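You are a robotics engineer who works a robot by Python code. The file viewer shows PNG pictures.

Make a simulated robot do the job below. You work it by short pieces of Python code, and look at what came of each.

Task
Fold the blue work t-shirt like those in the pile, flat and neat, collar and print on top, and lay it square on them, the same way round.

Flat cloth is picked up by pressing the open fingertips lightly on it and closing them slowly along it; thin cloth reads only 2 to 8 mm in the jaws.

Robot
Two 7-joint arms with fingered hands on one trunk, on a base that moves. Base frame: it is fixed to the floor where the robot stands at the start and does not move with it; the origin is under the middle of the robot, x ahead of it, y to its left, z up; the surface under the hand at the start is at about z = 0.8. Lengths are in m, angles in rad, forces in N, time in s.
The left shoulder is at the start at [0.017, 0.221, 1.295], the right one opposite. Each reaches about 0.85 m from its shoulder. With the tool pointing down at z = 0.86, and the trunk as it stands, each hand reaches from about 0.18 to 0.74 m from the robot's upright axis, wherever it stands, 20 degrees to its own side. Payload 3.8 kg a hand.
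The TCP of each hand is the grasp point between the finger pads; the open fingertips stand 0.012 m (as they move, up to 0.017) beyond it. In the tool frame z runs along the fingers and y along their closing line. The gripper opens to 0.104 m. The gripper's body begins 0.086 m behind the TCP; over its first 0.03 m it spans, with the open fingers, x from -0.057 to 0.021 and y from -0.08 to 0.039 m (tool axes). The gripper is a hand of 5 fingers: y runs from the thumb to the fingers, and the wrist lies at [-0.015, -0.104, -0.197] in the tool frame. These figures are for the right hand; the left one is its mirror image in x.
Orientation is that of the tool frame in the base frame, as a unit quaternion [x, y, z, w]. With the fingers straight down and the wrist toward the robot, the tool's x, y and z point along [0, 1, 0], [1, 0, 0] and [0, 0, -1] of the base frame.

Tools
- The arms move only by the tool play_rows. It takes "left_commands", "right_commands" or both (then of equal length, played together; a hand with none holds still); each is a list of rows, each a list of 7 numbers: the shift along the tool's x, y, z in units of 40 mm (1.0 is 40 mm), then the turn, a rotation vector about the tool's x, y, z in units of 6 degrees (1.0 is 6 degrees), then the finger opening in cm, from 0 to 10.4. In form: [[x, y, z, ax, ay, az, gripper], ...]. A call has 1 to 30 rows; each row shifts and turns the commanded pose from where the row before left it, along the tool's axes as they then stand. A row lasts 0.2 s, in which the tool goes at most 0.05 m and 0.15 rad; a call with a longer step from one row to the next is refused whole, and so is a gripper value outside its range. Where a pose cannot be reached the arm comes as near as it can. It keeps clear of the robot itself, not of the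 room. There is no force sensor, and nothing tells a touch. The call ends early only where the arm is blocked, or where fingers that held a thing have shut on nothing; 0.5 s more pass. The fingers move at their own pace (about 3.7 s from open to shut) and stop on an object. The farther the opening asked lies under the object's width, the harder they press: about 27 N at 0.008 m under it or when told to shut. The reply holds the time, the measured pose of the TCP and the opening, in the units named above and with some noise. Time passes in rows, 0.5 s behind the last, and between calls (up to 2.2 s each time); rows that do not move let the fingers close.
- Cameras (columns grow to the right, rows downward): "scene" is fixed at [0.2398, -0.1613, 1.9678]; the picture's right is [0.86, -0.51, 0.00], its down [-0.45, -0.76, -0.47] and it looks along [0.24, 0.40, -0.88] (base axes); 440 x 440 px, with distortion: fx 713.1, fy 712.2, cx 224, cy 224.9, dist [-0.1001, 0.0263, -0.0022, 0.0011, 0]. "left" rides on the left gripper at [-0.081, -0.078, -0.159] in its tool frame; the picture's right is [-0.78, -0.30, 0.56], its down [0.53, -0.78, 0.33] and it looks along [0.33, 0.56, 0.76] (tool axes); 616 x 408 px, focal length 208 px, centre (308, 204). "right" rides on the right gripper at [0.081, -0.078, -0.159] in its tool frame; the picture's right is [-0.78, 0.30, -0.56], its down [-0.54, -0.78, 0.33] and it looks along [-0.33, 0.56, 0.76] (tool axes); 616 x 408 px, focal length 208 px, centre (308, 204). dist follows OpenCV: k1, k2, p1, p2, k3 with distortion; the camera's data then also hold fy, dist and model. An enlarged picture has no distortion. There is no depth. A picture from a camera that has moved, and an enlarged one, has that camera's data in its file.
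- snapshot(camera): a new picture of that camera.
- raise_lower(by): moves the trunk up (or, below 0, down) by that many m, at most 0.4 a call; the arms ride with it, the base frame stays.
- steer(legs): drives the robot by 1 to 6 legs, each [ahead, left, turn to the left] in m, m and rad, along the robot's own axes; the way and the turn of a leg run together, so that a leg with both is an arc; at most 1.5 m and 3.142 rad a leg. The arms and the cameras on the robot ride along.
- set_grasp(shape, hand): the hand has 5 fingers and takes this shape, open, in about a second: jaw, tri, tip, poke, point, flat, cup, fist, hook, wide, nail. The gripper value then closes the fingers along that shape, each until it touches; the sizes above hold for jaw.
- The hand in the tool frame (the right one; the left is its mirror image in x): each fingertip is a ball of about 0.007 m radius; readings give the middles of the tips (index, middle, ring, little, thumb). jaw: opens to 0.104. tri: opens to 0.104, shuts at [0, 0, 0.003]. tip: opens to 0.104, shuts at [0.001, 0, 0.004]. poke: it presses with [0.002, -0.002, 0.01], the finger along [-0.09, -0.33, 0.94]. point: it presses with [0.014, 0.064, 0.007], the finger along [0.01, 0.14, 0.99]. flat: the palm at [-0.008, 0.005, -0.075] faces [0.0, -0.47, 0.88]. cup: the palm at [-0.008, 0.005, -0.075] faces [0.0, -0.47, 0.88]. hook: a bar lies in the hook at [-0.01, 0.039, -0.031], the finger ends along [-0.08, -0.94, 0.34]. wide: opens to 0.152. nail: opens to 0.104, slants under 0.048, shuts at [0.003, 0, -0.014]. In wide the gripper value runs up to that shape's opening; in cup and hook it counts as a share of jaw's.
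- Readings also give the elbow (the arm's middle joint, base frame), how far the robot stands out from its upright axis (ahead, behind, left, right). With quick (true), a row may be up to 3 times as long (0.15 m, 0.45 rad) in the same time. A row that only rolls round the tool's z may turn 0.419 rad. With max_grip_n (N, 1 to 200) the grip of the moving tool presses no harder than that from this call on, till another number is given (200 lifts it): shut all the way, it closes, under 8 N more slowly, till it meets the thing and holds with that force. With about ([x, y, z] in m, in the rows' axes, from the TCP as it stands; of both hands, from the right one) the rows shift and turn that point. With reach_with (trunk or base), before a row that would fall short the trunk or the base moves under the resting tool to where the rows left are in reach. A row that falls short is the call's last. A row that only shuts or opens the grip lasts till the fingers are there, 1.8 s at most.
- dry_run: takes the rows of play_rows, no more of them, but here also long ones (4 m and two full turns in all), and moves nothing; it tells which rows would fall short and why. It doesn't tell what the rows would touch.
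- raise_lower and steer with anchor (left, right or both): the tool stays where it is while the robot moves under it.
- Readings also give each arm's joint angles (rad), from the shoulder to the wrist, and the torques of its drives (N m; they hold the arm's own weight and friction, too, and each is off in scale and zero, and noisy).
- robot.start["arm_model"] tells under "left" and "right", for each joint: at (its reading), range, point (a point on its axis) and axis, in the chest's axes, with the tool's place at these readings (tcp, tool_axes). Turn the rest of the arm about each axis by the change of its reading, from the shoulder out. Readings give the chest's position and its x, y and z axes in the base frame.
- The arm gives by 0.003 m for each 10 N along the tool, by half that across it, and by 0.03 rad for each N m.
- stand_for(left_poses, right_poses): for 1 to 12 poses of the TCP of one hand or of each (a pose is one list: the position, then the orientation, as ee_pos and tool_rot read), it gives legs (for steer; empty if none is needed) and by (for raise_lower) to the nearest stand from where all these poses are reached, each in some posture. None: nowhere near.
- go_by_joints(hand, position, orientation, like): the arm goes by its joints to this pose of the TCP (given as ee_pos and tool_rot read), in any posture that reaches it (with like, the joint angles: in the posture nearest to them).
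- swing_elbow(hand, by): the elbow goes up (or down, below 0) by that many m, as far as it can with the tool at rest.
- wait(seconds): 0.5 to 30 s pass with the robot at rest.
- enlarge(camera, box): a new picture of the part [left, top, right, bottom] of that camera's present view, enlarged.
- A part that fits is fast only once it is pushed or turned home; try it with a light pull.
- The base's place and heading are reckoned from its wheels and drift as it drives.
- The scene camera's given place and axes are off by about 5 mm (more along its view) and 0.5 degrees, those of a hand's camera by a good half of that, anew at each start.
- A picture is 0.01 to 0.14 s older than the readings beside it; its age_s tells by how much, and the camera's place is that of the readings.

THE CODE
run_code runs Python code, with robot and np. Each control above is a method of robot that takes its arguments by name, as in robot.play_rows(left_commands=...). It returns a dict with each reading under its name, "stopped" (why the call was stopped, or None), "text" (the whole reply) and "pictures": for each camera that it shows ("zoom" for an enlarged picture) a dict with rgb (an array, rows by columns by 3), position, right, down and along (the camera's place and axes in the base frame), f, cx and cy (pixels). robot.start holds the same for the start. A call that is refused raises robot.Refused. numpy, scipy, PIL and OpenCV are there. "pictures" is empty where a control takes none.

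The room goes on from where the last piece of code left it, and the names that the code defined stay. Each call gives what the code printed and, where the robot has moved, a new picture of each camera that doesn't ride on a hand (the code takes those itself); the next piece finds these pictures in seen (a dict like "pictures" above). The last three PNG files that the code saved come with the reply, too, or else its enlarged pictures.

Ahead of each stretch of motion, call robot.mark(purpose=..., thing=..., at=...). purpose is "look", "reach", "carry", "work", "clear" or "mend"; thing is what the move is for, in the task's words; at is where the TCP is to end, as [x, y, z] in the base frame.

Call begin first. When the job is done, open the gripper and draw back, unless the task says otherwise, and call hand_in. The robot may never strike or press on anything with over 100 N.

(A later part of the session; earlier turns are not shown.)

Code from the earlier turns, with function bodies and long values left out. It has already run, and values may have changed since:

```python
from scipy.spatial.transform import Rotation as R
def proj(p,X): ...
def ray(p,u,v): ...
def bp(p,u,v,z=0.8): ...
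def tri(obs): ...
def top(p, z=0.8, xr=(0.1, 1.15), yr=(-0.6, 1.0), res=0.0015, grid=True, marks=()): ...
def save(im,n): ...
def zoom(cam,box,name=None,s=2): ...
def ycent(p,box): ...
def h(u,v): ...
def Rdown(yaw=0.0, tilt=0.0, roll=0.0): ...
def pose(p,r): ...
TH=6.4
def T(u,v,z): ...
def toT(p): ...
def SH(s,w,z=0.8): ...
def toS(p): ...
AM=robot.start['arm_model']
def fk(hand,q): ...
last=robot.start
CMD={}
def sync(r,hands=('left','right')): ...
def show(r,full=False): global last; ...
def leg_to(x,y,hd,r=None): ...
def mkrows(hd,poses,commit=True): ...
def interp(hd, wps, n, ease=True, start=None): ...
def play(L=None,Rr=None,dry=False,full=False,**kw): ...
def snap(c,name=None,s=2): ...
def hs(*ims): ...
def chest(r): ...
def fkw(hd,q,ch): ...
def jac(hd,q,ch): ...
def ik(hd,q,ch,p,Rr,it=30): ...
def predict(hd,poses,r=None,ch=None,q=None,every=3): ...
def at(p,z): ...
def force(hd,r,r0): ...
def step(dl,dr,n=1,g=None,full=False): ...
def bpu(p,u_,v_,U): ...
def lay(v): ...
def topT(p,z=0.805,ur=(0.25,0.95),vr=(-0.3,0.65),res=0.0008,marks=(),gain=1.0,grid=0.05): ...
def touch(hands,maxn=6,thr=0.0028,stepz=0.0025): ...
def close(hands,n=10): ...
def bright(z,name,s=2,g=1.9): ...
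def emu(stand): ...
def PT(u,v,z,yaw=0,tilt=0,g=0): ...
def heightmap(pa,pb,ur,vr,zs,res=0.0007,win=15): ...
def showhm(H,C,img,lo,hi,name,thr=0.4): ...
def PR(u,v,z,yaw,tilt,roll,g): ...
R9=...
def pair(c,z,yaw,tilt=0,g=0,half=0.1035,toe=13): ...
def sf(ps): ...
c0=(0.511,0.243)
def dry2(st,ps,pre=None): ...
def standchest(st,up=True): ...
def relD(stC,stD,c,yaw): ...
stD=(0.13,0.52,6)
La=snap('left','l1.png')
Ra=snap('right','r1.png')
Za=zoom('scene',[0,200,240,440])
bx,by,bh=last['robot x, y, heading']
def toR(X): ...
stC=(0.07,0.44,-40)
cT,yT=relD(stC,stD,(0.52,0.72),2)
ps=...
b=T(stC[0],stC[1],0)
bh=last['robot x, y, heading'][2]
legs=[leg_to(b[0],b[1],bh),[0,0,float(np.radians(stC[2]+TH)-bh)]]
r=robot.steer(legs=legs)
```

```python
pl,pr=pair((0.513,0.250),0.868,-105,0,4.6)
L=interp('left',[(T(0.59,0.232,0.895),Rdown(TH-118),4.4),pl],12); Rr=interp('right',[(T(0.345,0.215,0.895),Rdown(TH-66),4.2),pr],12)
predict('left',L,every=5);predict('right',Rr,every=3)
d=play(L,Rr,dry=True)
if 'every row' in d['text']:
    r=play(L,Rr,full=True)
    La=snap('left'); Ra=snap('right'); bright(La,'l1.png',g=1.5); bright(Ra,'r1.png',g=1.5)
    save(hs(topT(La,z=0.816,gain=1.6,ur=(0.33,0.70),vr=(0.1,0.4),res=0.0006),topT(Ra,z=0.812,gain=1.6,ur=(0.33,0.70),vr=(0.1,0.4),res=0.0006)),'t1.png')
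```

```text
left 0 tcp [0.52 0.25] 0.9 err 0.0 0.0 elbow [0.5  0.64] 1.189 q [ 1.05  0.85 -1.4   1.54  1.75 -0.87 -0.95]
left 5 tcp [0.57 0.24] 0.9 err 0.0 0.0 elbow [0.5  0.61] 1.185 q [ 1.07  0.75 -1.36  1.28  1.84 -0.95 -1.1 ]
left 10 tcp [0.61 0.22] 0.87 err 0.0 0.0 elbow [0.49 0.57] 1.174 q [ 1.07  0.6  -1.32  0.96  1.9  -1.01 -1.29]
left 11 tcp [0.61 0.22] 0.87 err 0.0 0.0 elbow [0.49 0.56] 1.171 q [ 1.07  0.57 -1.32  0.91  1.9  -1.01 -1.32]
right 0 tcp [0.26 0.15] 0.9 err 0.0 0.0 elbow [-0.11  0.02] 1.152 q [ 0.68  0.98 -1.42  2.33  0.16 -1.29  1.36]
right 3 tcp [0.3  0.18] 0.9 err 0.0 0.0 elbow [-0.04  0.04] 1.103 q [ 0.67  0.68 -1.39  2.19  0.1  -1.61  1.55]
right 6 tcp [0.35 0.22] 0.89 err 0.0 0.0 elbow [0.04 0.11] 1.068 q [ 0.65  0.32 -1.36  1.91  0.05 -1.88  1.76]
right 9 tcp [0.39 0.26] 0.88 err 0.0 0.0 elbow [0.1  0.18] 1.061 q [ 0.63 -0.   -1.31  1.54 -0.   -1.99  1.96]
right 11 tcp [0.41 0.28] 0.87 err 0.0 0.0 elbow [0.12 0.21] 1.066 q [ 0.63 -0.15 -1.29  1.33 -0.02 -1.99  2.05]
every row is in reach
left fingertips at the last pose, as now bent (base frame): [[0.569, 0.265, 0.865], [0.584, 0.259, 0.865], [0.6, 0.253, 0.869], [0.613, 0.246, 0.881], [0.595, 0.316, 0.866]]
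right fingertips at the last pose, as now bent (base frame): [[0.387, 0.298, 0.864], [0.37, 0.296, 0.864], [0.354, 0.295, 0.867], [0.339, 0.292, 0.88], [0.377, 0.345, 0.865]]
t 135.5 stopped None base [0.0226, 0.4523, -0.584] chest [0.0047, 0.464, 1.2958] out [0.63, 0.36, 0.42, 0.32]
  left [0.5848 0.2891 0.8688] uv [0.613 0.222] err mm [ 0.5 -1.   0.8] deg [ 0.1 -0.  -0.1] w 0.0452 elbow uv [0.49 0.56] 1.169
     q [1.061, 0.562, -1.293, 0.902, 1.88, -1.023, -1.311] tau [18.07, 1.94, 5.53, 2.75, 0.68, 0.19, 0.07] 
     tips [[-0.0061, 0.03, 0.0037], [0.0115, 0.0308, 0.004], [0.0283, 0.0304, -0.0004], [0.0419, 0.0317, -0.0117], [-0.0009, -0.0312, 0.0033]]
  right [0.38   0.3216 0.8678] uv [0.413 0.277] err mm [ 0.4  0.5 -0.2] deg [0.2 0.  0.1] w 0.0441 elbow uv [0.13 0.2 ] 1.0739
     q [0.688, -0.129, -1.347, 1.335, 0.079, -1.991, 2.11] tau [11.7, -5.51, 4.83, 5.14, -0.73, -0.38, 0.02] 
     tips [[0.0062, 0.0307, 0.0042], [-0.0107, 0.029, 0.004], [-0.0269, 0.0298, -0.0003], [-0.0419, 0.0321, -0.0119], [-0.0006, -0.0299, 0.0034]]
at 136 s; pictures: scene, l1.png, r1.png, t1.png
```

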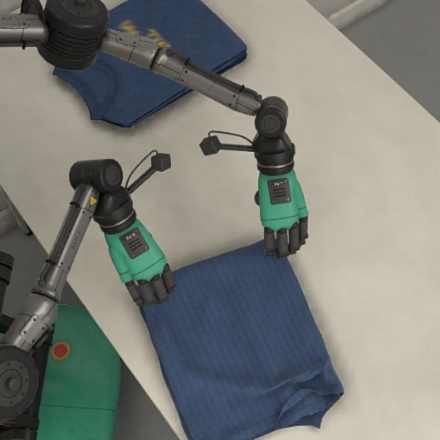

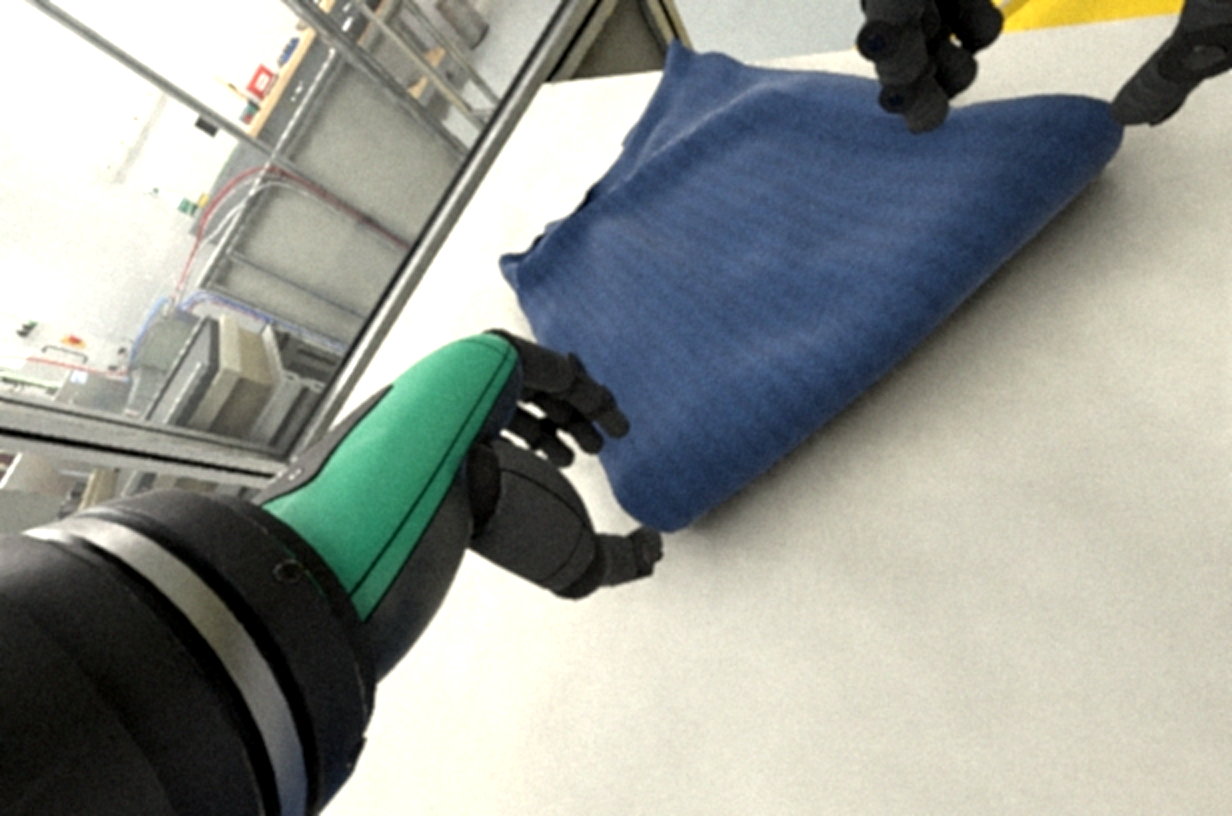

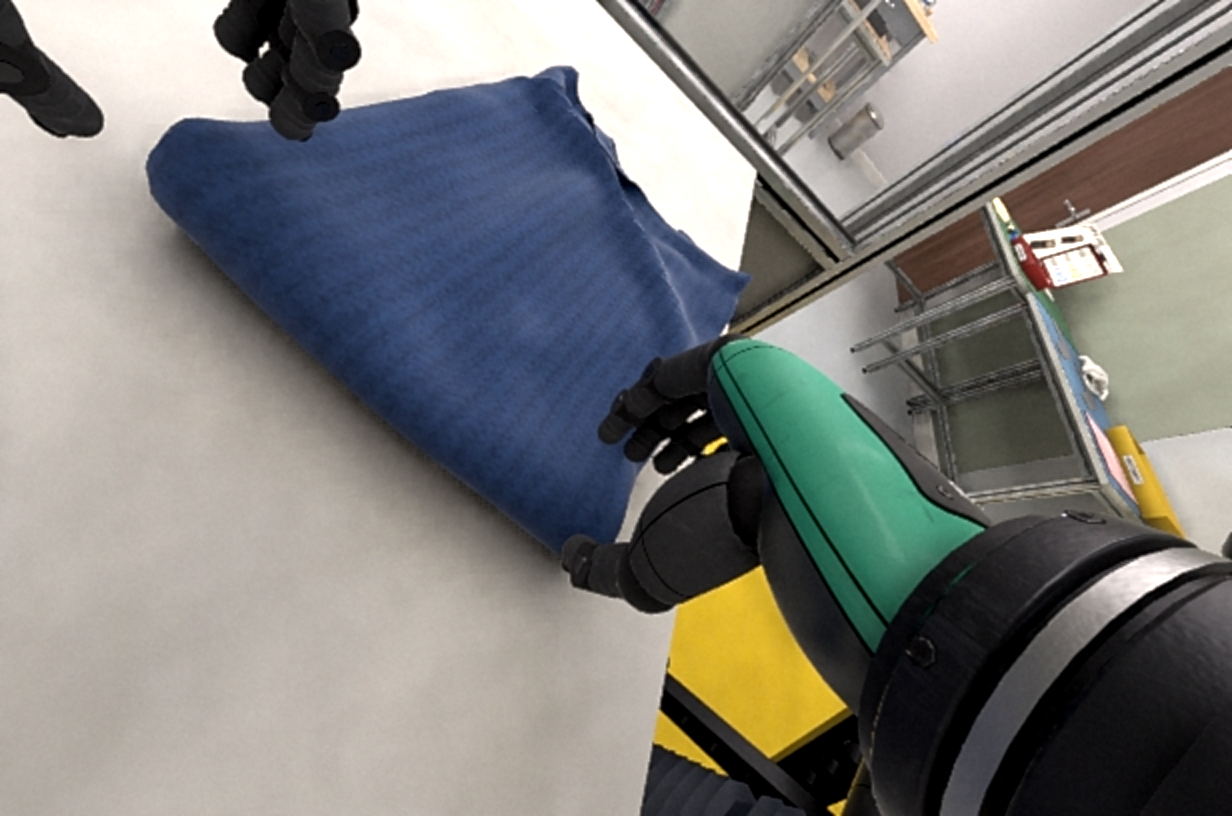

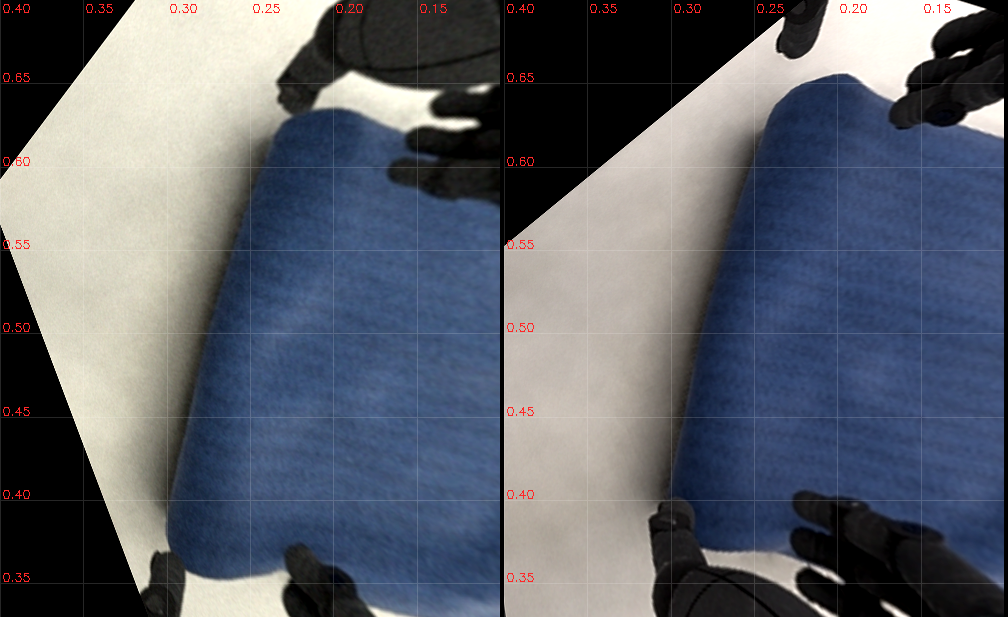

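```python
cp=np.array([0.506,0.2545]); yw=-104.8; HALF=0.1005
pl,pr=pair(cp,0.824,yw,12,3.4,half=HALF); pr=(pr[0]-[0,0,0.003],pr[1],pr[2]); print(toT(pl[0]),toT(pr[0]))
ml,mr=pair(cp+[0.001,0.004],0.845,yw,10,3.6,half=HALF)
L=interp('left',[ml,pl],6); Rr=interp('right',[mr,pr],6)
r=play(L,Rr)
dn,r0=touch(['left','right'],thr=0.002)
L4=zoom('left',[240,160,400,320]); bright(L4,'l1.png',g=1.5); R4=zoom('right',[220,160,380,320]); bright(R4,'r1.png',g=1.5)
```

```text
[0.60316575 0.2288277 ] [0.40883425 0.2801723 ]
t 137.5 stopped None base [0.0226, 0.4523, -0.584] chest [0.0047, 0.464, 1.2962] out [0.61, 0.36, 0.42, 0.32]
  left [0.5743 0.2937 0.8251] uv [0.603 0.228] err mm [ 0.4 -0.9  1.1] deg [-0.2  0.  -0.2] w 0.0334 elbow uv [0.47 0.57] 1.133
  right [0.3753 0.3248 0.8207] uv [0.409 0.281] err mm [ 0.2  0.8 -0.3] deg [ 0.2 -0.3  0. ] w 0.0331 elbow uv [0.16 0.23] 1.0989
t 138.3 stopped None base [0.0226, 0.4523, -0.584] chest [0.0043, 0.4644, 1.2973] out [0.61, 0.36, 0.42, 0.32]
  left [0.5747 0.2936 0.8228] uv [0.604 0.228] err mm [ 0.8 -1.   1.3] deg [ 0.  -0.1 -0.3] w 0.0334 elbow uv [0.47 0.57] 1.1329
  right [0.3754 0.3247 0.8187] uv [0.409 0.281] err mm [0.3 0.7 0.2] deg [ 0.2 -0.3  0. ] w 0.0331 elbow uv [0.17 0.23] 1.1089
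    left z 0.8228 F [0.1 0.5 0.2] ez 0.2
    right z 0.8187 F [ 0.1 -0.3  1.3] ez 0.5
t 139.1 stopped None base [0.0226, 0.4523, -0.584] chest [0.0043, 0.4643, 1.2973] out [0.61, 0.36, 0.41, 0.32]
  left [0.5737 0.2935 0.8199] uv [0.603 0.228] err mm [-0.2 -1.1  0.9] deg [-0.1 -0.1 -0.1] w 0.0334 elbow uv [0.47 0.57] 1.1319
  right [0.3752 0.3244 0.8159] uv [0.409 0.281] err mm [ 0.1  0.4 -0.1] deg [ 0.2 -0.2  0. ] w 0.0331 elbow uv [0.17 0.23] 1.108
    left z 0.8199 F [0.6 0.1 0.6] ez -0.2
    right z 0.8159 F [-0.2 -0.4  1.7] ez 0.2
t 140.4 stopped None base [0.0226, 0.4523, -0.584] chest [0.0042, 0.4644, 1.2968] out [0.61, 0.36, 0.41, 0.32]
  left [0.5736 0.2934 0.8179] uv [0.603 0.228] err mm [-0.3 -1.2  1.4] deg [-0.1 -0.1 -0.1] w 0.0334 elbow uv [0.47 0.56] 1.1307
  right [0.3755 0.3243 0.8141] uv [0.409 0.28 ] err mm [0.4 0.3 0.6] deg [ 0.3 -0.3  0. ] w 0.0344 elbow uv [0.17 0.23] 1.116
    left z 0.8179 F [ 0.6 -0.2  0.7] ez 0.3
    right z 0.8141 F [-0.1  0.6  3.2] ez 0.9
t 141.4 stopped None base [0.0226, 0.4523, -0.584] chest [0.0037, 0.4647, 1.2968] out [0.61, 0.36, 0.41, 0.32]
  left [0.574  0.2938 0.8175] uv [0.603 0.228] err mm [ 0.1 -0.8  3.5] deg [-0.1 -0.1 -0.1] w 0.034 elbow uv [0.47 0.56] 1.1311
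  right [0.3749 0.325  0.8131] uv [0.409 0.281] err mm [-0.2  1.   2.1] deg [-0.  -0.2  0. ] w 0.0352 elbow uv [0.18 0.23] 1.1251
    left z 0.8175 F [-0.1  0.9  4. ] ez 2.4
    right z 0.8131 F [0.2 1.7 7.1] ez 2.4
at 142 s; pictures: scene, l1.png, r1.png
```

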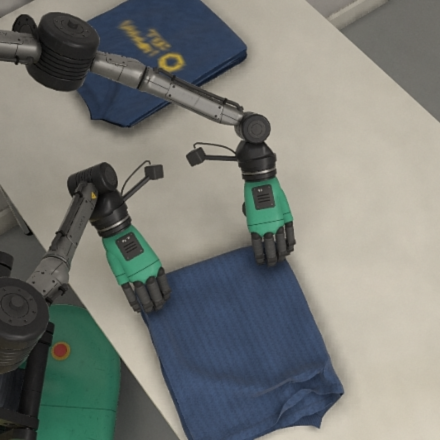

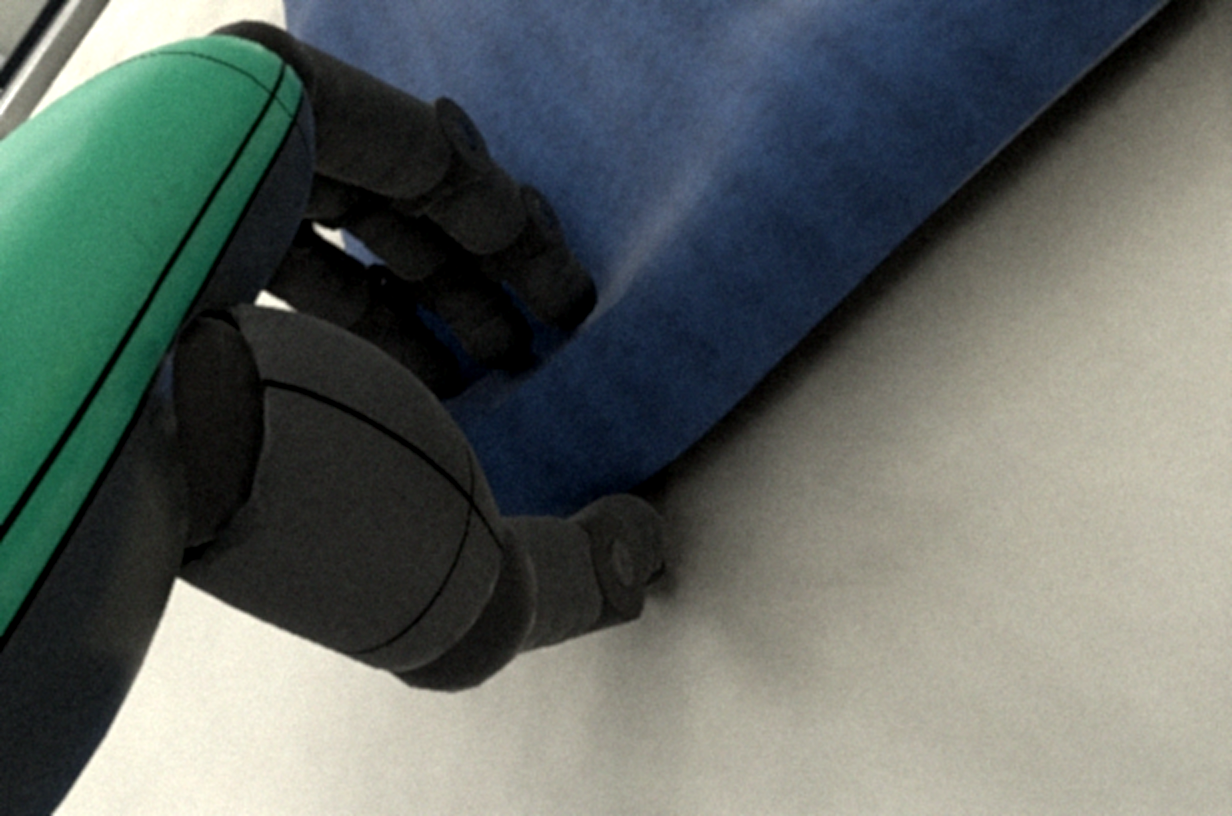

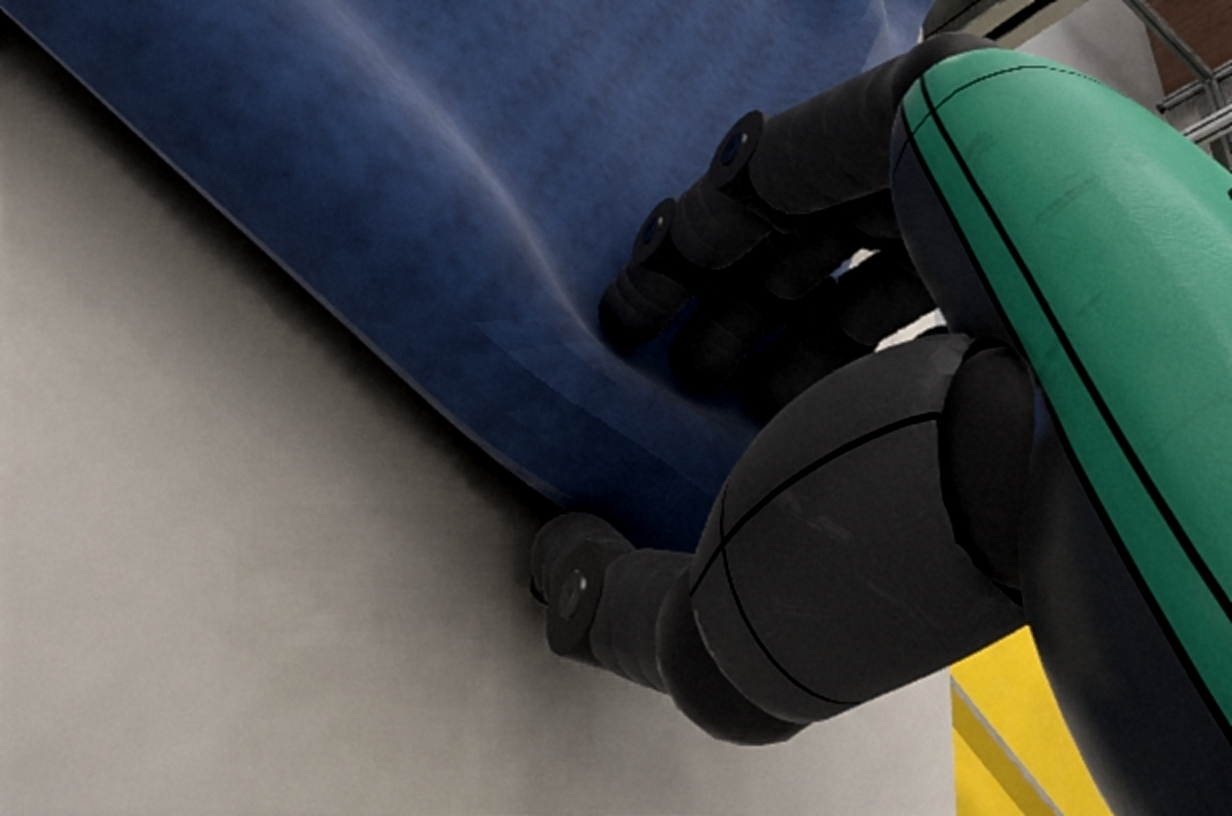

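```python
a={k:[(CMD[k][0].copy(),CMD[k][1],float(g)) for g in list(np.linspace(3.4,0,11)[1:])+[0]] for k in('left','right')}
r=play(a['left'],a['right'],full=True,max_grip_n=18)
L4=zoom('left',[240,160,400,320]); bright(L4,'l1.png',g=1.7); R4=zoom('right',[220,160,380,320]); bright(R4,'r1.png',g=1.7)
```

```text
t 144.6 stopped None base [0.0227, 0.4523, -0.584] chest [0.0037, 0.4643, 1.2968] out [0.61, 0.36, 0.41, 0.32]
  left [0.5736 0.2929 0.8174] uv [0.603 0.227] err mm [-0.3 -1.7  3.4] deg [-0.2 -0.1 -0.1] w 0.0112 elbow uv [0.47 0.56] 1.1311
     q [0.878, 0.515, -1.122, 0.747, 2.065, -0.983, -1.684] tau [14.45, 4.21, 3.22, 1.99, 0.09, 0.03, -0.01] 
     tips [[-0.0061, 0.014, 0.004], [0.0109, 0.0147, 0.0041], [0.0287, 0.0094, 0.0008], [0.0431, 0.0095, -0.0125], [-0.0017, -0.0058, 0.0011]]
  right [0.3752 0.323  0.8134] uv [0.409 0.279] err mm [ 0.1 -1.   2.4] deg [-0.4 -0.1  0. ] w 0.0091 elbow uv [0.18 0.23] 1.1251
     q [0.929, -0.337, -1.895, 0.946, 0.543, -1.855, 2.412] tau [8.72, -5.14, 4.57, 2.69, 0.29, -0.02, -0.07] 
     tips [[0.0045, 0.0128, 0.004], [-0.0113, 0.0115, 0.0047], [-0.0282, 0.0082, 0.0009], [-0.0435, 0.008, -0.0121], [0.0015, -0.007, 0.0007]]
at 145 s; pictures: scene, l1.png, r1.png
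```

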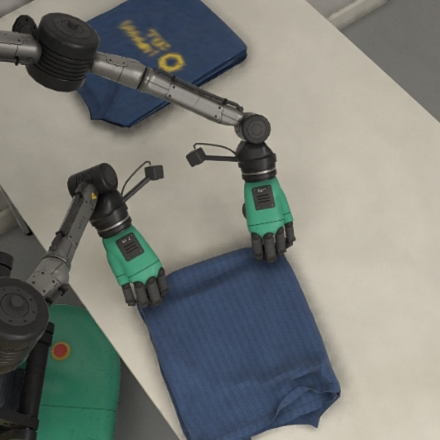

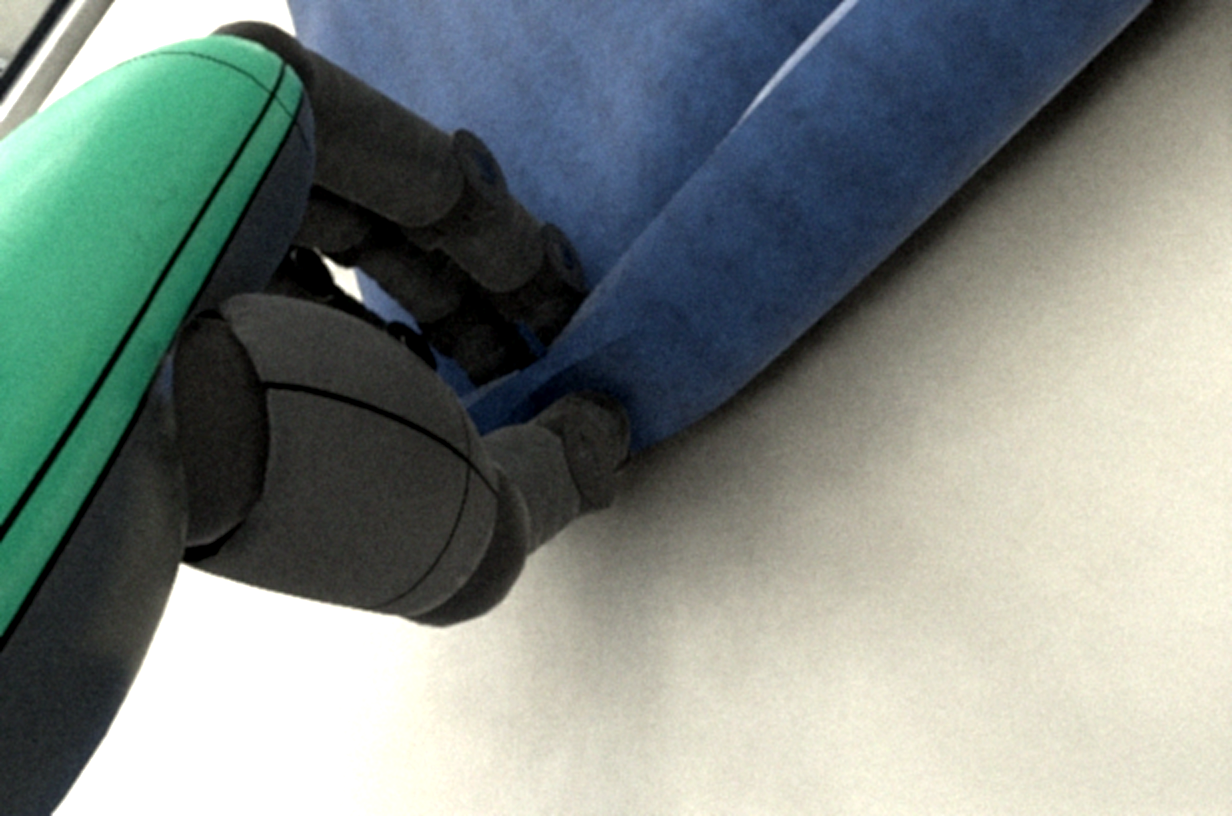

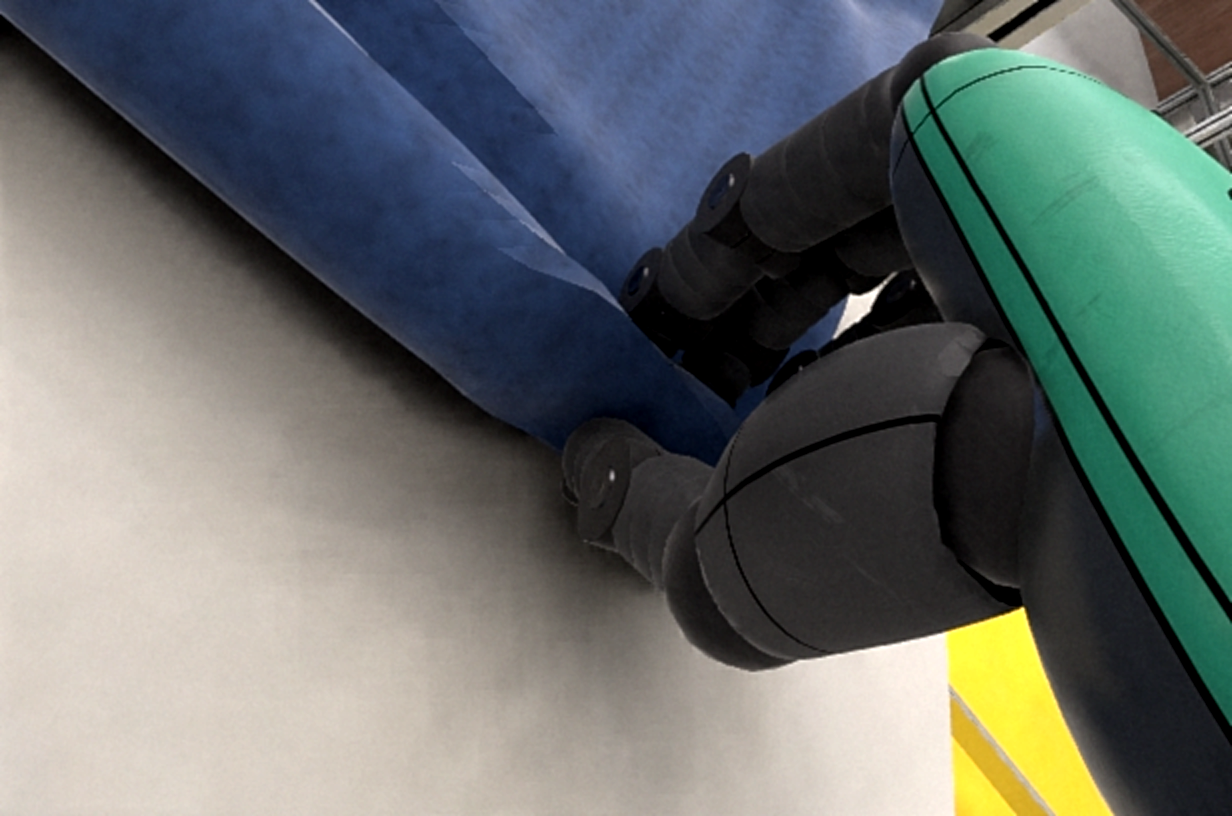

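```python
stC=(*toT(last['robot x, y, heading'][:2]),np.degrees(last['robot x, y, heading'][2])-TH)
stD=(0.115,0.52,6)
cT,yT=relD(stC,stD,(0.51,0.72),2); print(cT,yT)
def pairpath(keys,n,ease=True,g=0):
    # keys: rows of (cu,cv,z,yaw,tilt); first is the present
    from scipy.interpolate import PchipInterpolator
    K=np.array(keys,float); seg=np.maximum(np.linalg.norm(np.diff(K[:,:3],axis=0),axis=1),0.002*np.abs(np.diff(K[:,3])))+1e-4
    s=np.r_[0,np.cumsum(seg)]/seg.sum(); t=np.arange(1,n+1)/n
    if ease: t=0.35*t+0.65*(3*t*t-2*t**3)
    f=PchipInterpolator(s,K); L=[];Rr=[]
    for x in np.clip(t,0,1):
        k=f(x); a,b=pair(k[:2],k[2],k[3],k[4],g,half=HALF); L.append(a); Rr.append((b[0]-[0,0,DZ],b[1],b[2]))
    return L,Rr
DZ=0.003
keys=[(cp[0],cp[1],0.815,yw,12),(cp[0]+0.002,cp[1]+0.008,0.90,yw+1,13),(0.508,0.275,1.02,-97,15),(0.5*(0.508+cT[0]),0.5*(0.275+cT[1]),1.14,-76,18),(cT[0],cT[1],1.225,yT,20)]
L,Rr=pairpath(keys,28)
predict('left',L,every=5);predict('right',Rr,every=5)
d=play(L,Rr,dry=True)
robot.mark(purpose='carry',thing='blue work t-shirt',at=[float(x) for x in T(0.855,0.625,0.86)])
if 'every row' in d['text']:
    r=play(L,Rr,full=True)
    La=snap('left'); Ra=snap('right'); bright(La,'l1.png',g=1.5); bright(Ra,'r1.png',g=1.5); Za=zoom('scene',[60,60,360,360]); bright(Za,'z.png',g=1.6)
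```

```text
[0.49158566 0.3027604 ] -43.86073523564007
left 0 tcp [0.6  0.23] 0.82 err 0.0 0.0 elbow [0.47 0.57] 1.132 q [ 0.88  0.53 -1.13  0.78  2.06 -0.98 -1.66]
left 5 tcp [0.61 0.24] 0.88 err 0.0 0.0 elbow [0.48 0.61] 1.152 q [ 0.91  0.69 -1.13  1.04  2.04 -0.96 -1.49]
left 10 tcp [0.61 0.25] 0.96 err 0.0 0.0 elbow [0.5  0.65] 1.187 q [ 0.97  0.89 -1.12  1.34  2.02 -0.94 -1.26]
left 15 tcp [0.61 0.28] 1.06 err 0.0 0.0 elbow [0.49 0.71] 1.229 q [ 1.04  1.12 -1.08  1.64  1.99 -0.87 -0.95]
left 20 tcp [0.6  0.32] 1.15 err 0.0 0.0 elbow [0.46 0.78] 1.279 q [ 1.13  1.42 -1.06  2.01  1.77 -0.72 -0.38]
left 25 tcp [0.57 0.36] 1.21 err 0.0 0.0 elbow [0.42 0.83] 1.312 q [ 1.23  1.66 -0.98  2.36  1.32 -0.81  0.43]
left 27 tcp [0.56 0.38] 1.23 err 0.0 0.0 elbow [0.41 0.83] 1.316 q [ 1.26  1.68 -0.94  2.43  1.24 -0.91  0.62]
right 0 tcp [0.41 0.28] 0.82 err 0.0 0.0 elbow [0.18 0.23] 1.126 q [ 0.94 -0.33 -1.89  0.97  0.55 -1.87  2.41]
right 5 tcp [0.41 0.28] 0.87 err 0.0 0.0 elbow [0.2 0.2] 1.16 q [ 1.1  -0.31 -1.9   1.16  0.71 -1.97  2.46]
right 10 tcp [0.41 0.29] 0.96 err 0.0 0.0 elbow [0.22 0.19] 1.246 q [ 1.45 -0.31 -1.96  1.39  1.07 -1.99  2.56]
right 15 tcp [0.41 0.28] 1.06 err 0.0 0.0 elbow [0.22 0.17] 1.33 q [ 1.75 -0.25 -1.88  1.64  1.22 -2.    2.48]
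right 20 tcp [0.4  0.26] 1.15 err 0.0 0.0 elbow [0.18 0.12] 1.396 q [ 1.96 -0.03 -1.77  1.93  1.16 -1.92  2.21]
right 25 tcp [0.42 0.24] 1.21 err 0.0 0.0 elbow [0.11 0.06] 1.428 q [ 2.08  0.27 -1.71  2.13  1.03 -1.62  1.81]
right 27 tcp [0.42 0.23] 1.22 err 0.0 0.0 elbow [0.09 0.05] 1.428 q [ 2.09  0.35 -1.7   2.15  1.01 -1.51  1.69]
every row is in reach
left fingertips at the last pose, as now bent (base frame): [[0.521, 0.42, 1.226], [0.534, 0.431, 1.227], [0.543, 0.445, 1.23], [0.551, 0.458, 1.243], [0.511, 0.438, 1.222]]
right fingertips at the last pose, as now bent (base frame): [[0.407, 0.275, 1.222], [0.399, 0.26, 1.223], [0.389, 0.247, 1.226], [0.379, 0.236, 1.24], [0.389, 0.28, 1.219]]
t 150.7 stopped None base [0.0226, 0.4523, -0.584] chest [0.0044, 0.4644, 1.296] out [0.47, 0.36, 0.58, 0.35]
  left [0.516  0.4347 1.2256] uv [0.561 0.374] err mm [ 0.1 -0.7  0.6] deg [-0.1 -0.2  0.3] w 0.0104 elbow uv [0.42 0.83] 1.3139
     q [1.286, 1.677, -0.958, 2.433, 1.236, -0.92, 0.621] tau [7.66, 2.52, 7.13, -1.4, -0.46, 0.73, 0.09] 
     tips [[-0.0061, 0.0128, 0.0038], [0.0106, 0.0137, 0.0037], [0.0278, 0.0091, 0.0013], [0.0434, 0.0086, -0.0121], [-0.0007, -0.006, 0.0014]]
  right [0.3939 0.2759 1.2225] uv [0.422 0.23 ] err mm [0.3 0.  0.5] deg [-0.3  0.1  0.1] w 0.0074 elbow uv [0.09 0.05] 1.429
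     q [2.096, 0.347, -1.696, 2.152, 1.012, -1.511, 1.681] tau [12.47, 2.53, 8.13, -2.91, -1.33, -0.23, 0.1] 
     tips [[0.006, 0.0119, 0.004], [-0.0122, 0.0088, 0.0043], [-0.0283, 0.0049, -0.0007], [-0.0423, 0.0061, -0.0118], [0.0045, -0.0059, 0.0002]]
at 152 s; pictures: scene, l1.png, r1.png, z.png
```

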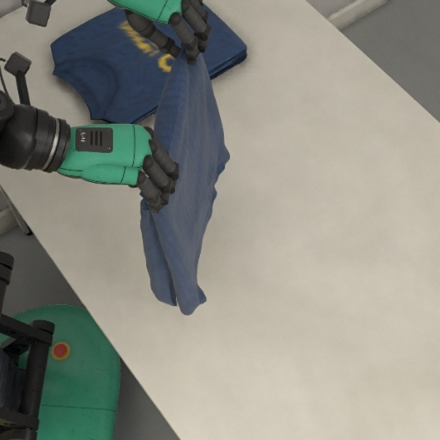

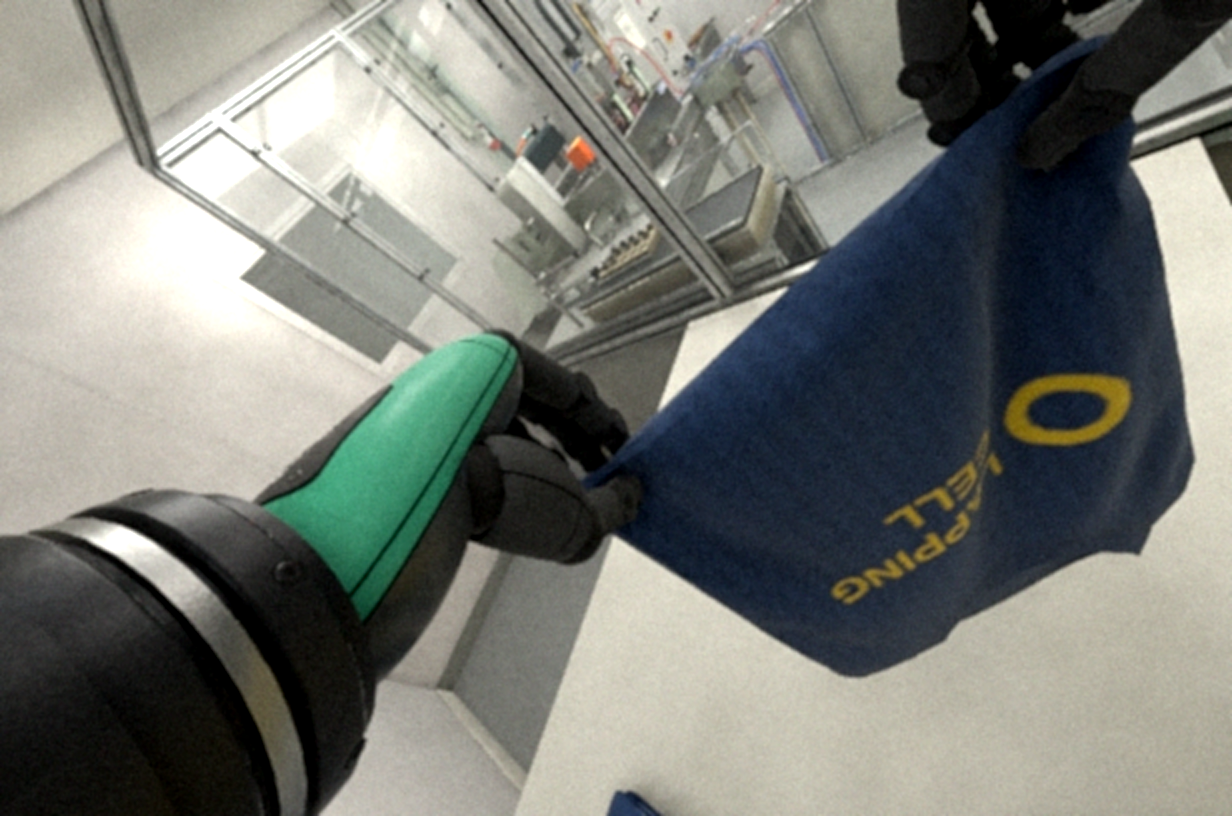

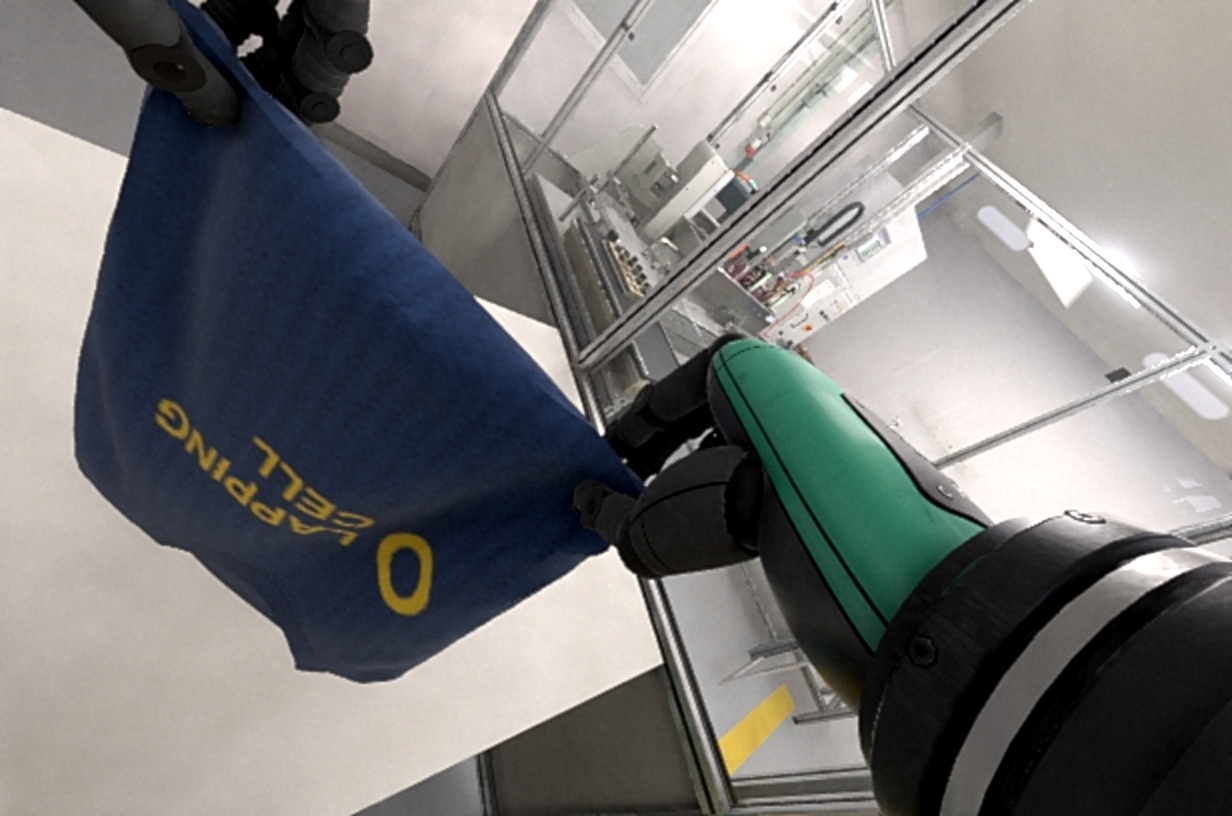

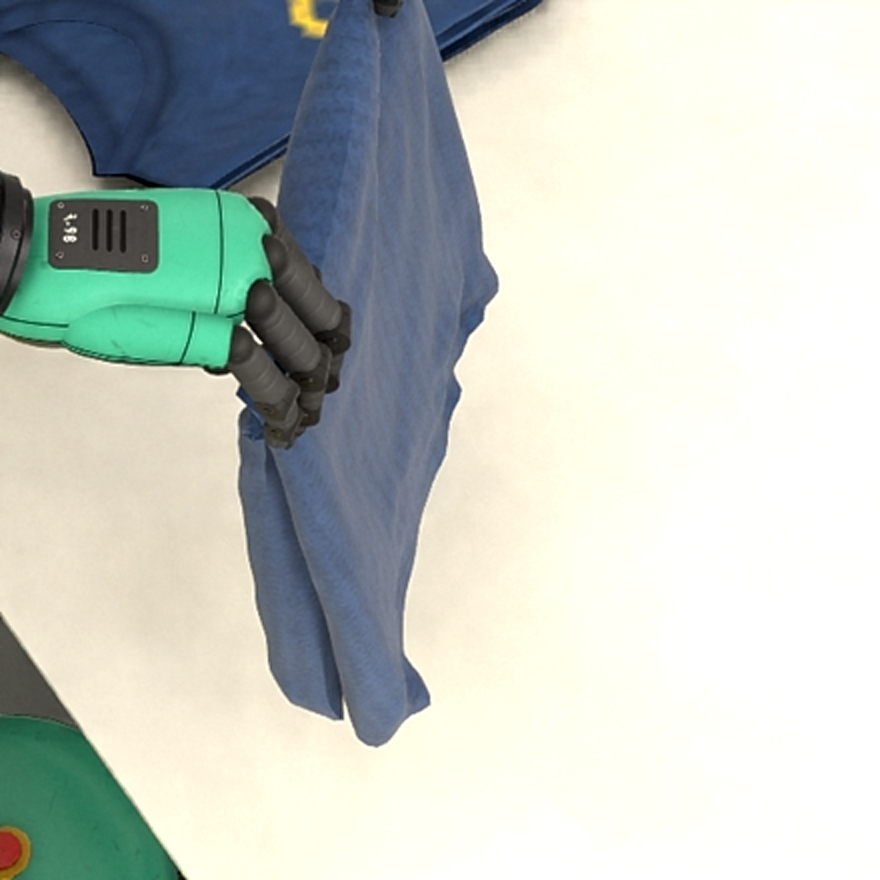

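```python
def swing(hd,q,ch,dz):
    q=np.array(q,float); p,Rm,pts=fkw(hd,q,ch); z0=pts[3][2]; Rt=R.from_matrix(Rm); Rt=R.from_quat(Rt.as_quat())
    for _ in range(300):
        J=jac(hd,q,ch); n=np.linalg.svd(J)[2][-1]
        za=fkw(hd,q+1e-3*n,ch)[2][3][2]; zc=fkw(hd,q,ch)[2][3][2]
        if abs(zc-z0)>=abs(dz) or abs(za-zc)<2e-6: break
        q=q+0.03*n*np.sign((za-zc)*dz); q,_,_=ik(hd,q,ch,p,Rt,it=3)
    return q
chC=chest(last)
for dz in (-0.2,-0.25,-0.28):
    q=swing('left',last['left_joint angles'],chC,dz); e=fkw('left',q,chC)[2][3]; eD=fkw('left',q,standchest(stD))[2][3]; print(dz,q.round(2),toT(e).round(2),e[2].round(2),'at D',toT(eD).round(2))
ql=swing('left',last['left_joint angles'],chC,-0.25); qr=np.array(last['right_joint angles'])
chD=standchest(stD); chDl=standchest(stD,False)
k1=[(0.51,0.72,1.225,2,20),(0.535,0.722,1.17,2,20),(0.62,0.724,1.08,2,18),(0.73,0.726,0.975,2,15)]
L1_,R1_=pairpath(k1,12)
ql2=predict('left',L1_,ch=chD,q=ql); qr2=predict('right',R1_,ch=chD,q=qr)
k2=[k1[-1],(0.80,0.727,0.91,2,8),(0.855,0.728,0.862,2,-5)]
L2_,R2_=pairpath(k2,8)
print('low trunk'); predict('left',[L1_[-1]]+L2_,ch=chDl,q=ql2,every=4); predict('right',[R1_[-1]]+R2_,ch=chDl,q=qr2,every=4)
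```

```text
-0.2 [ 2.95  1.73 -2.57  2.43  1.18 -1.09  0.54] [0.43 0.82] 1.26 at D [0.1  1.03]
-0.25 [ 2.95  1.73 -2.57  2.43  1.18 -1.09  0.54] [0.43 0.82] 1.26 at D [0.1  1.03]
-0.28 [ 2.95  1.73 -2.57  2.43  1.18 -1.09  0.54] [0.43 0.82] 1.26 at D [0.1  1.03]
left 0 tcp [0.51 0.82] 1.21 err 0.0 0.0 elbow [0.09 1.03] 1.26 q [ 2.89  1.73 -2.57  2.43  1.14 -1.05  0.55]
left 3 tcp [0.55 0.82] 1.14 err 0.0 0.0 elbow [0.12 1.03] 1.307 q [ 2.57  1.52 -2.56  2.31  0.91 -0.74  0.77]
left 6 tcp [0.63 0.82] 1.07 err 0.0 0.0 elbow [0.22 1.01] 1.359 q [ 2.19  1.1  -2.49  1.97  0.64 -0.46  1.2 ]
left 9 tcp [0.7  0.83] 1.0 err 0.0 0.0 elbow [0.29 0.97] 1.336 q [ 1.89  0.84 -2.38  1.59  0.58 -0.31  1.34]
left 11 tcp [0.73 0.83] 0.97 err 0.0 0.0 elbow [0.32 0.94] 1.323 q [ 1.8   0.73 -2.38  1.42  0.61 -0.23  1.36]
right 0 tcp [0.52 0.62] 1.21 err 0.0 0.0 elbow [0.42 0.26] 1.423 q [ 2.07  0.34 -1.73  2.15  0.97 -1.5   1.7 ]
right 3 tcp [0.56 0.62] 1.14 err 0.0 0.0 elbow [0.43 0.27] 1.389 q [ 1.96  0.32 -1.88  2.06  0.79 -1.38  1.74]
right 6 tcp [0.64 0.62] 1.06 err 0.0 0.0 elbow [0.44 0.28] 1.343 q [ 1.8   0.28 -2.    1.77  0.67 -1.15  1.69]
right 9 tcp [0.71 0.63] 1.0 err 0.0 0.0 elbow [0.45 0.31] 1.298 q [ 1.65  0.18 -2.05  1.41  0.65 -0.92  1.6 ]
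right 11 tcp [0.73 0.63] 0.97 err 0.0 0.0 elbow [0.45 0.32] 1.279 q [ 1.59  0.13 -2.06  1.23  0.67 -0.83  1.54]
low trunk
left 0 tcp [0.73 0.83] 0.97 err 0.39 0.06 elbow [0.38 0.96] 0.986 q [ 1.8   0.76 -2.38  1.42 -0.46 -0.37  2.32]
left 4 tcp [0.79 0.83] 0.92 err 0.268 0.05 elbow [0.44 0.88] 0.982 q [ 1.8   0.43 -2.38  0.62 -0.18  0.32  2.27]
left 8 tcp [0.85 0.83] 0.86 err 0.199 0.15 elbow [0.41 0.93] 1.026 q [ 1.97  0.63 -2.38  0.62 -0.33  0.76  2.27]
right 0 tcp [0.73 0.63] 0.97 err 0.0 0.0 elbow [0.5  0.27] 1.133 q [ 2.29  0.34 -1.71  1.64  1.09 -1.24  1.25]
right 4 tcp [0.8  0.63] 0.91 err 0.0 0.0 elbow [0.51 0.29] 1.097 q [ 2.15  0.25 -1.75  1.33  1.15 -1.1   1.07]
right 8 tcp [0.86 0.63] 0.86 err 0.0 0.0 elbow [0.5  0.41] 1.045 q [ 1.96 -0.15 -1.64  0.4   1.47 -1.1   0.45]
at 152 s; pictures: none, as the robot has not moved
```

```python
def manifold(hd,q,ch,sgn,n=120,every=8):
    q=np.array(q,float); p,Rm,pts=fkw(hd,q,ch); Rt=R.from_quat(R.from_matrix(Rm).as_quat()); prev=None; out=[]
    rg=np.array(AM[hd]['range'])
    for i in range(n):
        v=np.linalg.svd(jac(hd,q,ch))[2][-1]
        if prev is None: v=v*np.sign(v[0])*sgn
        elif v@prev<0: v=-v
        prev=v; q2=q+0.04*v
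        if (q2<rg[:,0]).any() or (q2>rg[:,1]).any(): print('  limit',q2.round(2)); break
        q,e,er=ik(hd,q2,ch,p,Rt,it=3); out.append(q.copy())
        if i%every==0:
            el=fkw(hd,q,ch)[2][3]; print(' ',i,q.round(2),'elbow',toT(el).round(2),el[2].round(3),'at D',toT(fkw(hd,q,standchest(stD))[2][3]).round(2))
    return out
print(last['t'],last['left_joint angles'],last['left_elbow'])
M=manifold('left',last['left_joint angles'],chC,-1)
```

```text
150.7 [1.286, 1.677, -0.958, 2.433, 1.236, -0.92, 0.621] [0.32, 0.872, 1.3139]
  0 [ 1.26  1.68 -0.93  2.43  1.24 -0.92  0.62] elbow [0.41 0.83] 1.315 at D [0.08 1.03]
  8 [ 1.03  1.71 -0.71  2.43  1.25 -0.88  0.64] elbow [0.41 0.83] 1.325 at D [0.07 1.03]
  16 [ 0.8   1.76 -0.5   2.43  1.26 -0.83  0.66] elbow [0.41 0.83] 1.342 at D [0.07 1.03]
  24 [ 0.59  1.87 -0.33  2.43  1.28 -0.72  0.71] elbow [0.39 0.83] 1.376 at D [0.06 1.02]
  32 [ 0.45  2.06 -0.24  2.43  1.31 -0.55  0.79] elbow [0.37 0.82] 1.426 at D [0.05 1.  ]
  40 [ 0.36  2.27 -0.22  2.43  1.31 -0.36  0.9 ] elbow [0.35 0.8 ] 1.478 at D [0.05 0.96]
  48 [ 0.31  2.45 -0.22  2.43  1.22 -0.2   1.08] elbow [0.33 0.77] 1.515 at D [0.05 0.93]
  56 [ 0.28  2.54 -0.23  2.43  1.04 -0.12  1.31] elbow [0.31 0.76] 1.532 at D [0.06 0.91]
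  limit [ 0.27  2.57 -0.23  2.43  0.91 -0.1   1.46]
at 152 s; pictures: none, as the robot has not moved
```

```python
hC=np.radians(stC[2]); fw=np.array([np.cos(hC),np.sin(hC)]); lf=np.array([-np.sin(hC),np.cos(hC)])
print('rel',(cT-stC[:2])@fw,(cT-stC[:2])@lf)
def track(hd,q,ch,poses):
    for p,Rr_,g in poses: q,e,er=ik(hd,q,ch,np.array(p),Rr_)
    return q,e
for df,dl,dt in [(0.05,0,0),(0.08,0,0),(0.04,-0.04,0),(0.0,0,-12),(0.03,0,-12),(0.06,-0.03,-8)]:
    c2=cT+df*fw+dl*lf
    L_,R_=pairpath([(cT[0],cT[1],1.225,yT,20),(c2[0],c2[1],1.222,yT,20+dt)],8)
    q,e=track('left',np.array(last['left_joint angles']),chC,L_); print('SHIFT',df,dl,dt,q.round(2),round(e,4))
    M=manifold('left',q,chC,-1,n=90,every=22)
```

```text
rel 0.41374184132399866 0.1576156360829315
SHIFT 0.05 0 0 [ 1.27  1.5  -0.97  2.27  1.17 -0.96  0.58] 0.0
  0 [ 1.24  1.5  -0.94  2.27  1.17 -0.96  0.57] elbow [0.45 0.8 ] 1.296 at D [0.13 1.03]
  22 [ 0.65  1.39 -0.32  2.27  1.13 -1.07  0.52] elbow [0.46 0.79] 1.262 at D [0.14 1.03]
  44 [ 0.48  0.86  0.03  2.27  0.91 -1.48  0.26] elbow [0.46 0.71] 1.139 at D [0.19 0.97]
  66 [ 0.56  0.29  0.2   2.27  0.56 -1.83 -0.13] elbow [0.41 0.57] 1.071 at D [0.27 0.85]
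  88 [ 0.7  -0.22  0.38  2.27  0.1  -1.99 -0.61] elbow [0.35 0.44] 1.089 at D [0.32 0.71]
SHIFT 0.08 0 0 [ 1.27  1.39 -0.98  2.16  1.14 -0.98  0.54] 0.0
  0 [ 1.24  1.39 -0.95  2.16  1.14 -0.99  0.53] elbow [0.47 0.77] 1.285 at D [0.16 1.03]
  22 [ 0.72  1.19 -0.34  2.16  1.05 -1.18  0.42] elbow [0.47 0.75] 1.223 at D [0.18 1.02]
  44 [ 0.57  0.66  0.01  2.16  0.78 -1.57  0.12] elbow [0.45 0.65] 1.114 at D [0.24 0.93]
  66 [ 0.64  0.11  0.23  2.16  0.38 -1.85 -0.3 ] elbow [0.4  0.51] 1.077 at D [0.3 0.8]
  88 [ 0.82 -0.37  0.47  2.16 -0.08 -1.92 -0.78] elbow [0.33 0.39] 1.121 at D [0.33 0.67]
SHIFT 0.04 -0.04 0 [ 1.28  1.4  -0.97  2.33  1.07 -1.07  0.71] 0.0
  0 [ 1.25  1.4  -0.94  2.33  1.07 -1.07  0.7 ] elbow [0.47 0.77] 1.287 at D [0.15 1.03]
  22 [ 0.71  1.2  -0.34  2.33  0.99 -1.26  0.58] elbow [0.47 0.75] 1.223 at D [0.18 1.02]
  44 [ 0.54  0.65 -0.03  2.33  0.74 -1.65  0.26] elbow [0.45 0.65] 1.108 at D [0.23 0.93]
  66 [ 0.57  0.09  0.13  2.33  0.35 -1.92 -0.19] elbow [0.38 0.51] 1.063 at D [0.28 0.79]
  limit [ 0.69 -0.42  0.31  2.33 -0.11 -1.98 -0.69]
SHIFT 0.0 0 -12 [ 1.32  1.51 -0.91  2.29  1.41 -1.19  0.52] 0.0
  0 [ 1.29  1.5  -0.89  2.29  1.41 -1.2   0.52] elbow [0.45 0.8 ] 1.301 at D [0.12 1.03]
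  22 [ 0.71  1.39 -0.26  2.29  1.34 -1.31  0.5 ] elbow [0.46 0.79] 1.267 at D [0.14 1.03]
  44 [ 0.57  0.85  0.05  2.29  1.06 -1.77  0.32] elbow [0.47 0.69] 1.148 at D [0.21 0.97]
  limit [ 0.61  0.52  0.13  2.29  0.82 -2.01  0.13]
SHIFT 0.03 0 -12 [ 1.32  1.4  -0.93  2.18  1.36 -1.22  0.49] 0.0
  0 [ 1.29  1.4  -0.9   2.18  1.36 -1.22  0.49] elbow [0.47 0.78] 1.291 at D [0.15 1.03]
  22 [ 0.77  1.19 -0.3   2.18  1.23 -1.44  0.43] elbow [0.48 0.75] 1.229 at D [0.18 1.02]
  44 [ 0.66  0.66  0.02  2.18  0.89 -1.86  0.19] elbow [0.47 0.64] 1.126 at D [0.25 0.94]
  limit [ 0.67  0.41  0.11  2.18  0.68 -2.02  0.03]
SHIFT 0.06 -0.03 -8 [ 1.32  1.28 -0.96  2.15  1.21 -1.2   0.57] 0.0
  0 [ 1.3   1.27 -0.93  2.15  1.21 -1.21  0.57] elbow [0.49 0.74] 1.28 at D [0.19 1.02]
  22 [ 0.82  1.   -0.36  2.15  1.04 -1.48  0.43] elbow [0.49 0.7 ] 1.199 at D [0.22 0.99]
  44 [ 0.69  0.48 -0.03  2.15  0.68 -1.85  0.12] elbow [0.45 0.59] 1.109 at D [0.28 0.89]
  limit [ 0.71  0.13  0.12  2.15  0.36 -2.01 -0.17]
at 152 s; pictures: none, as the robot has not moved
```

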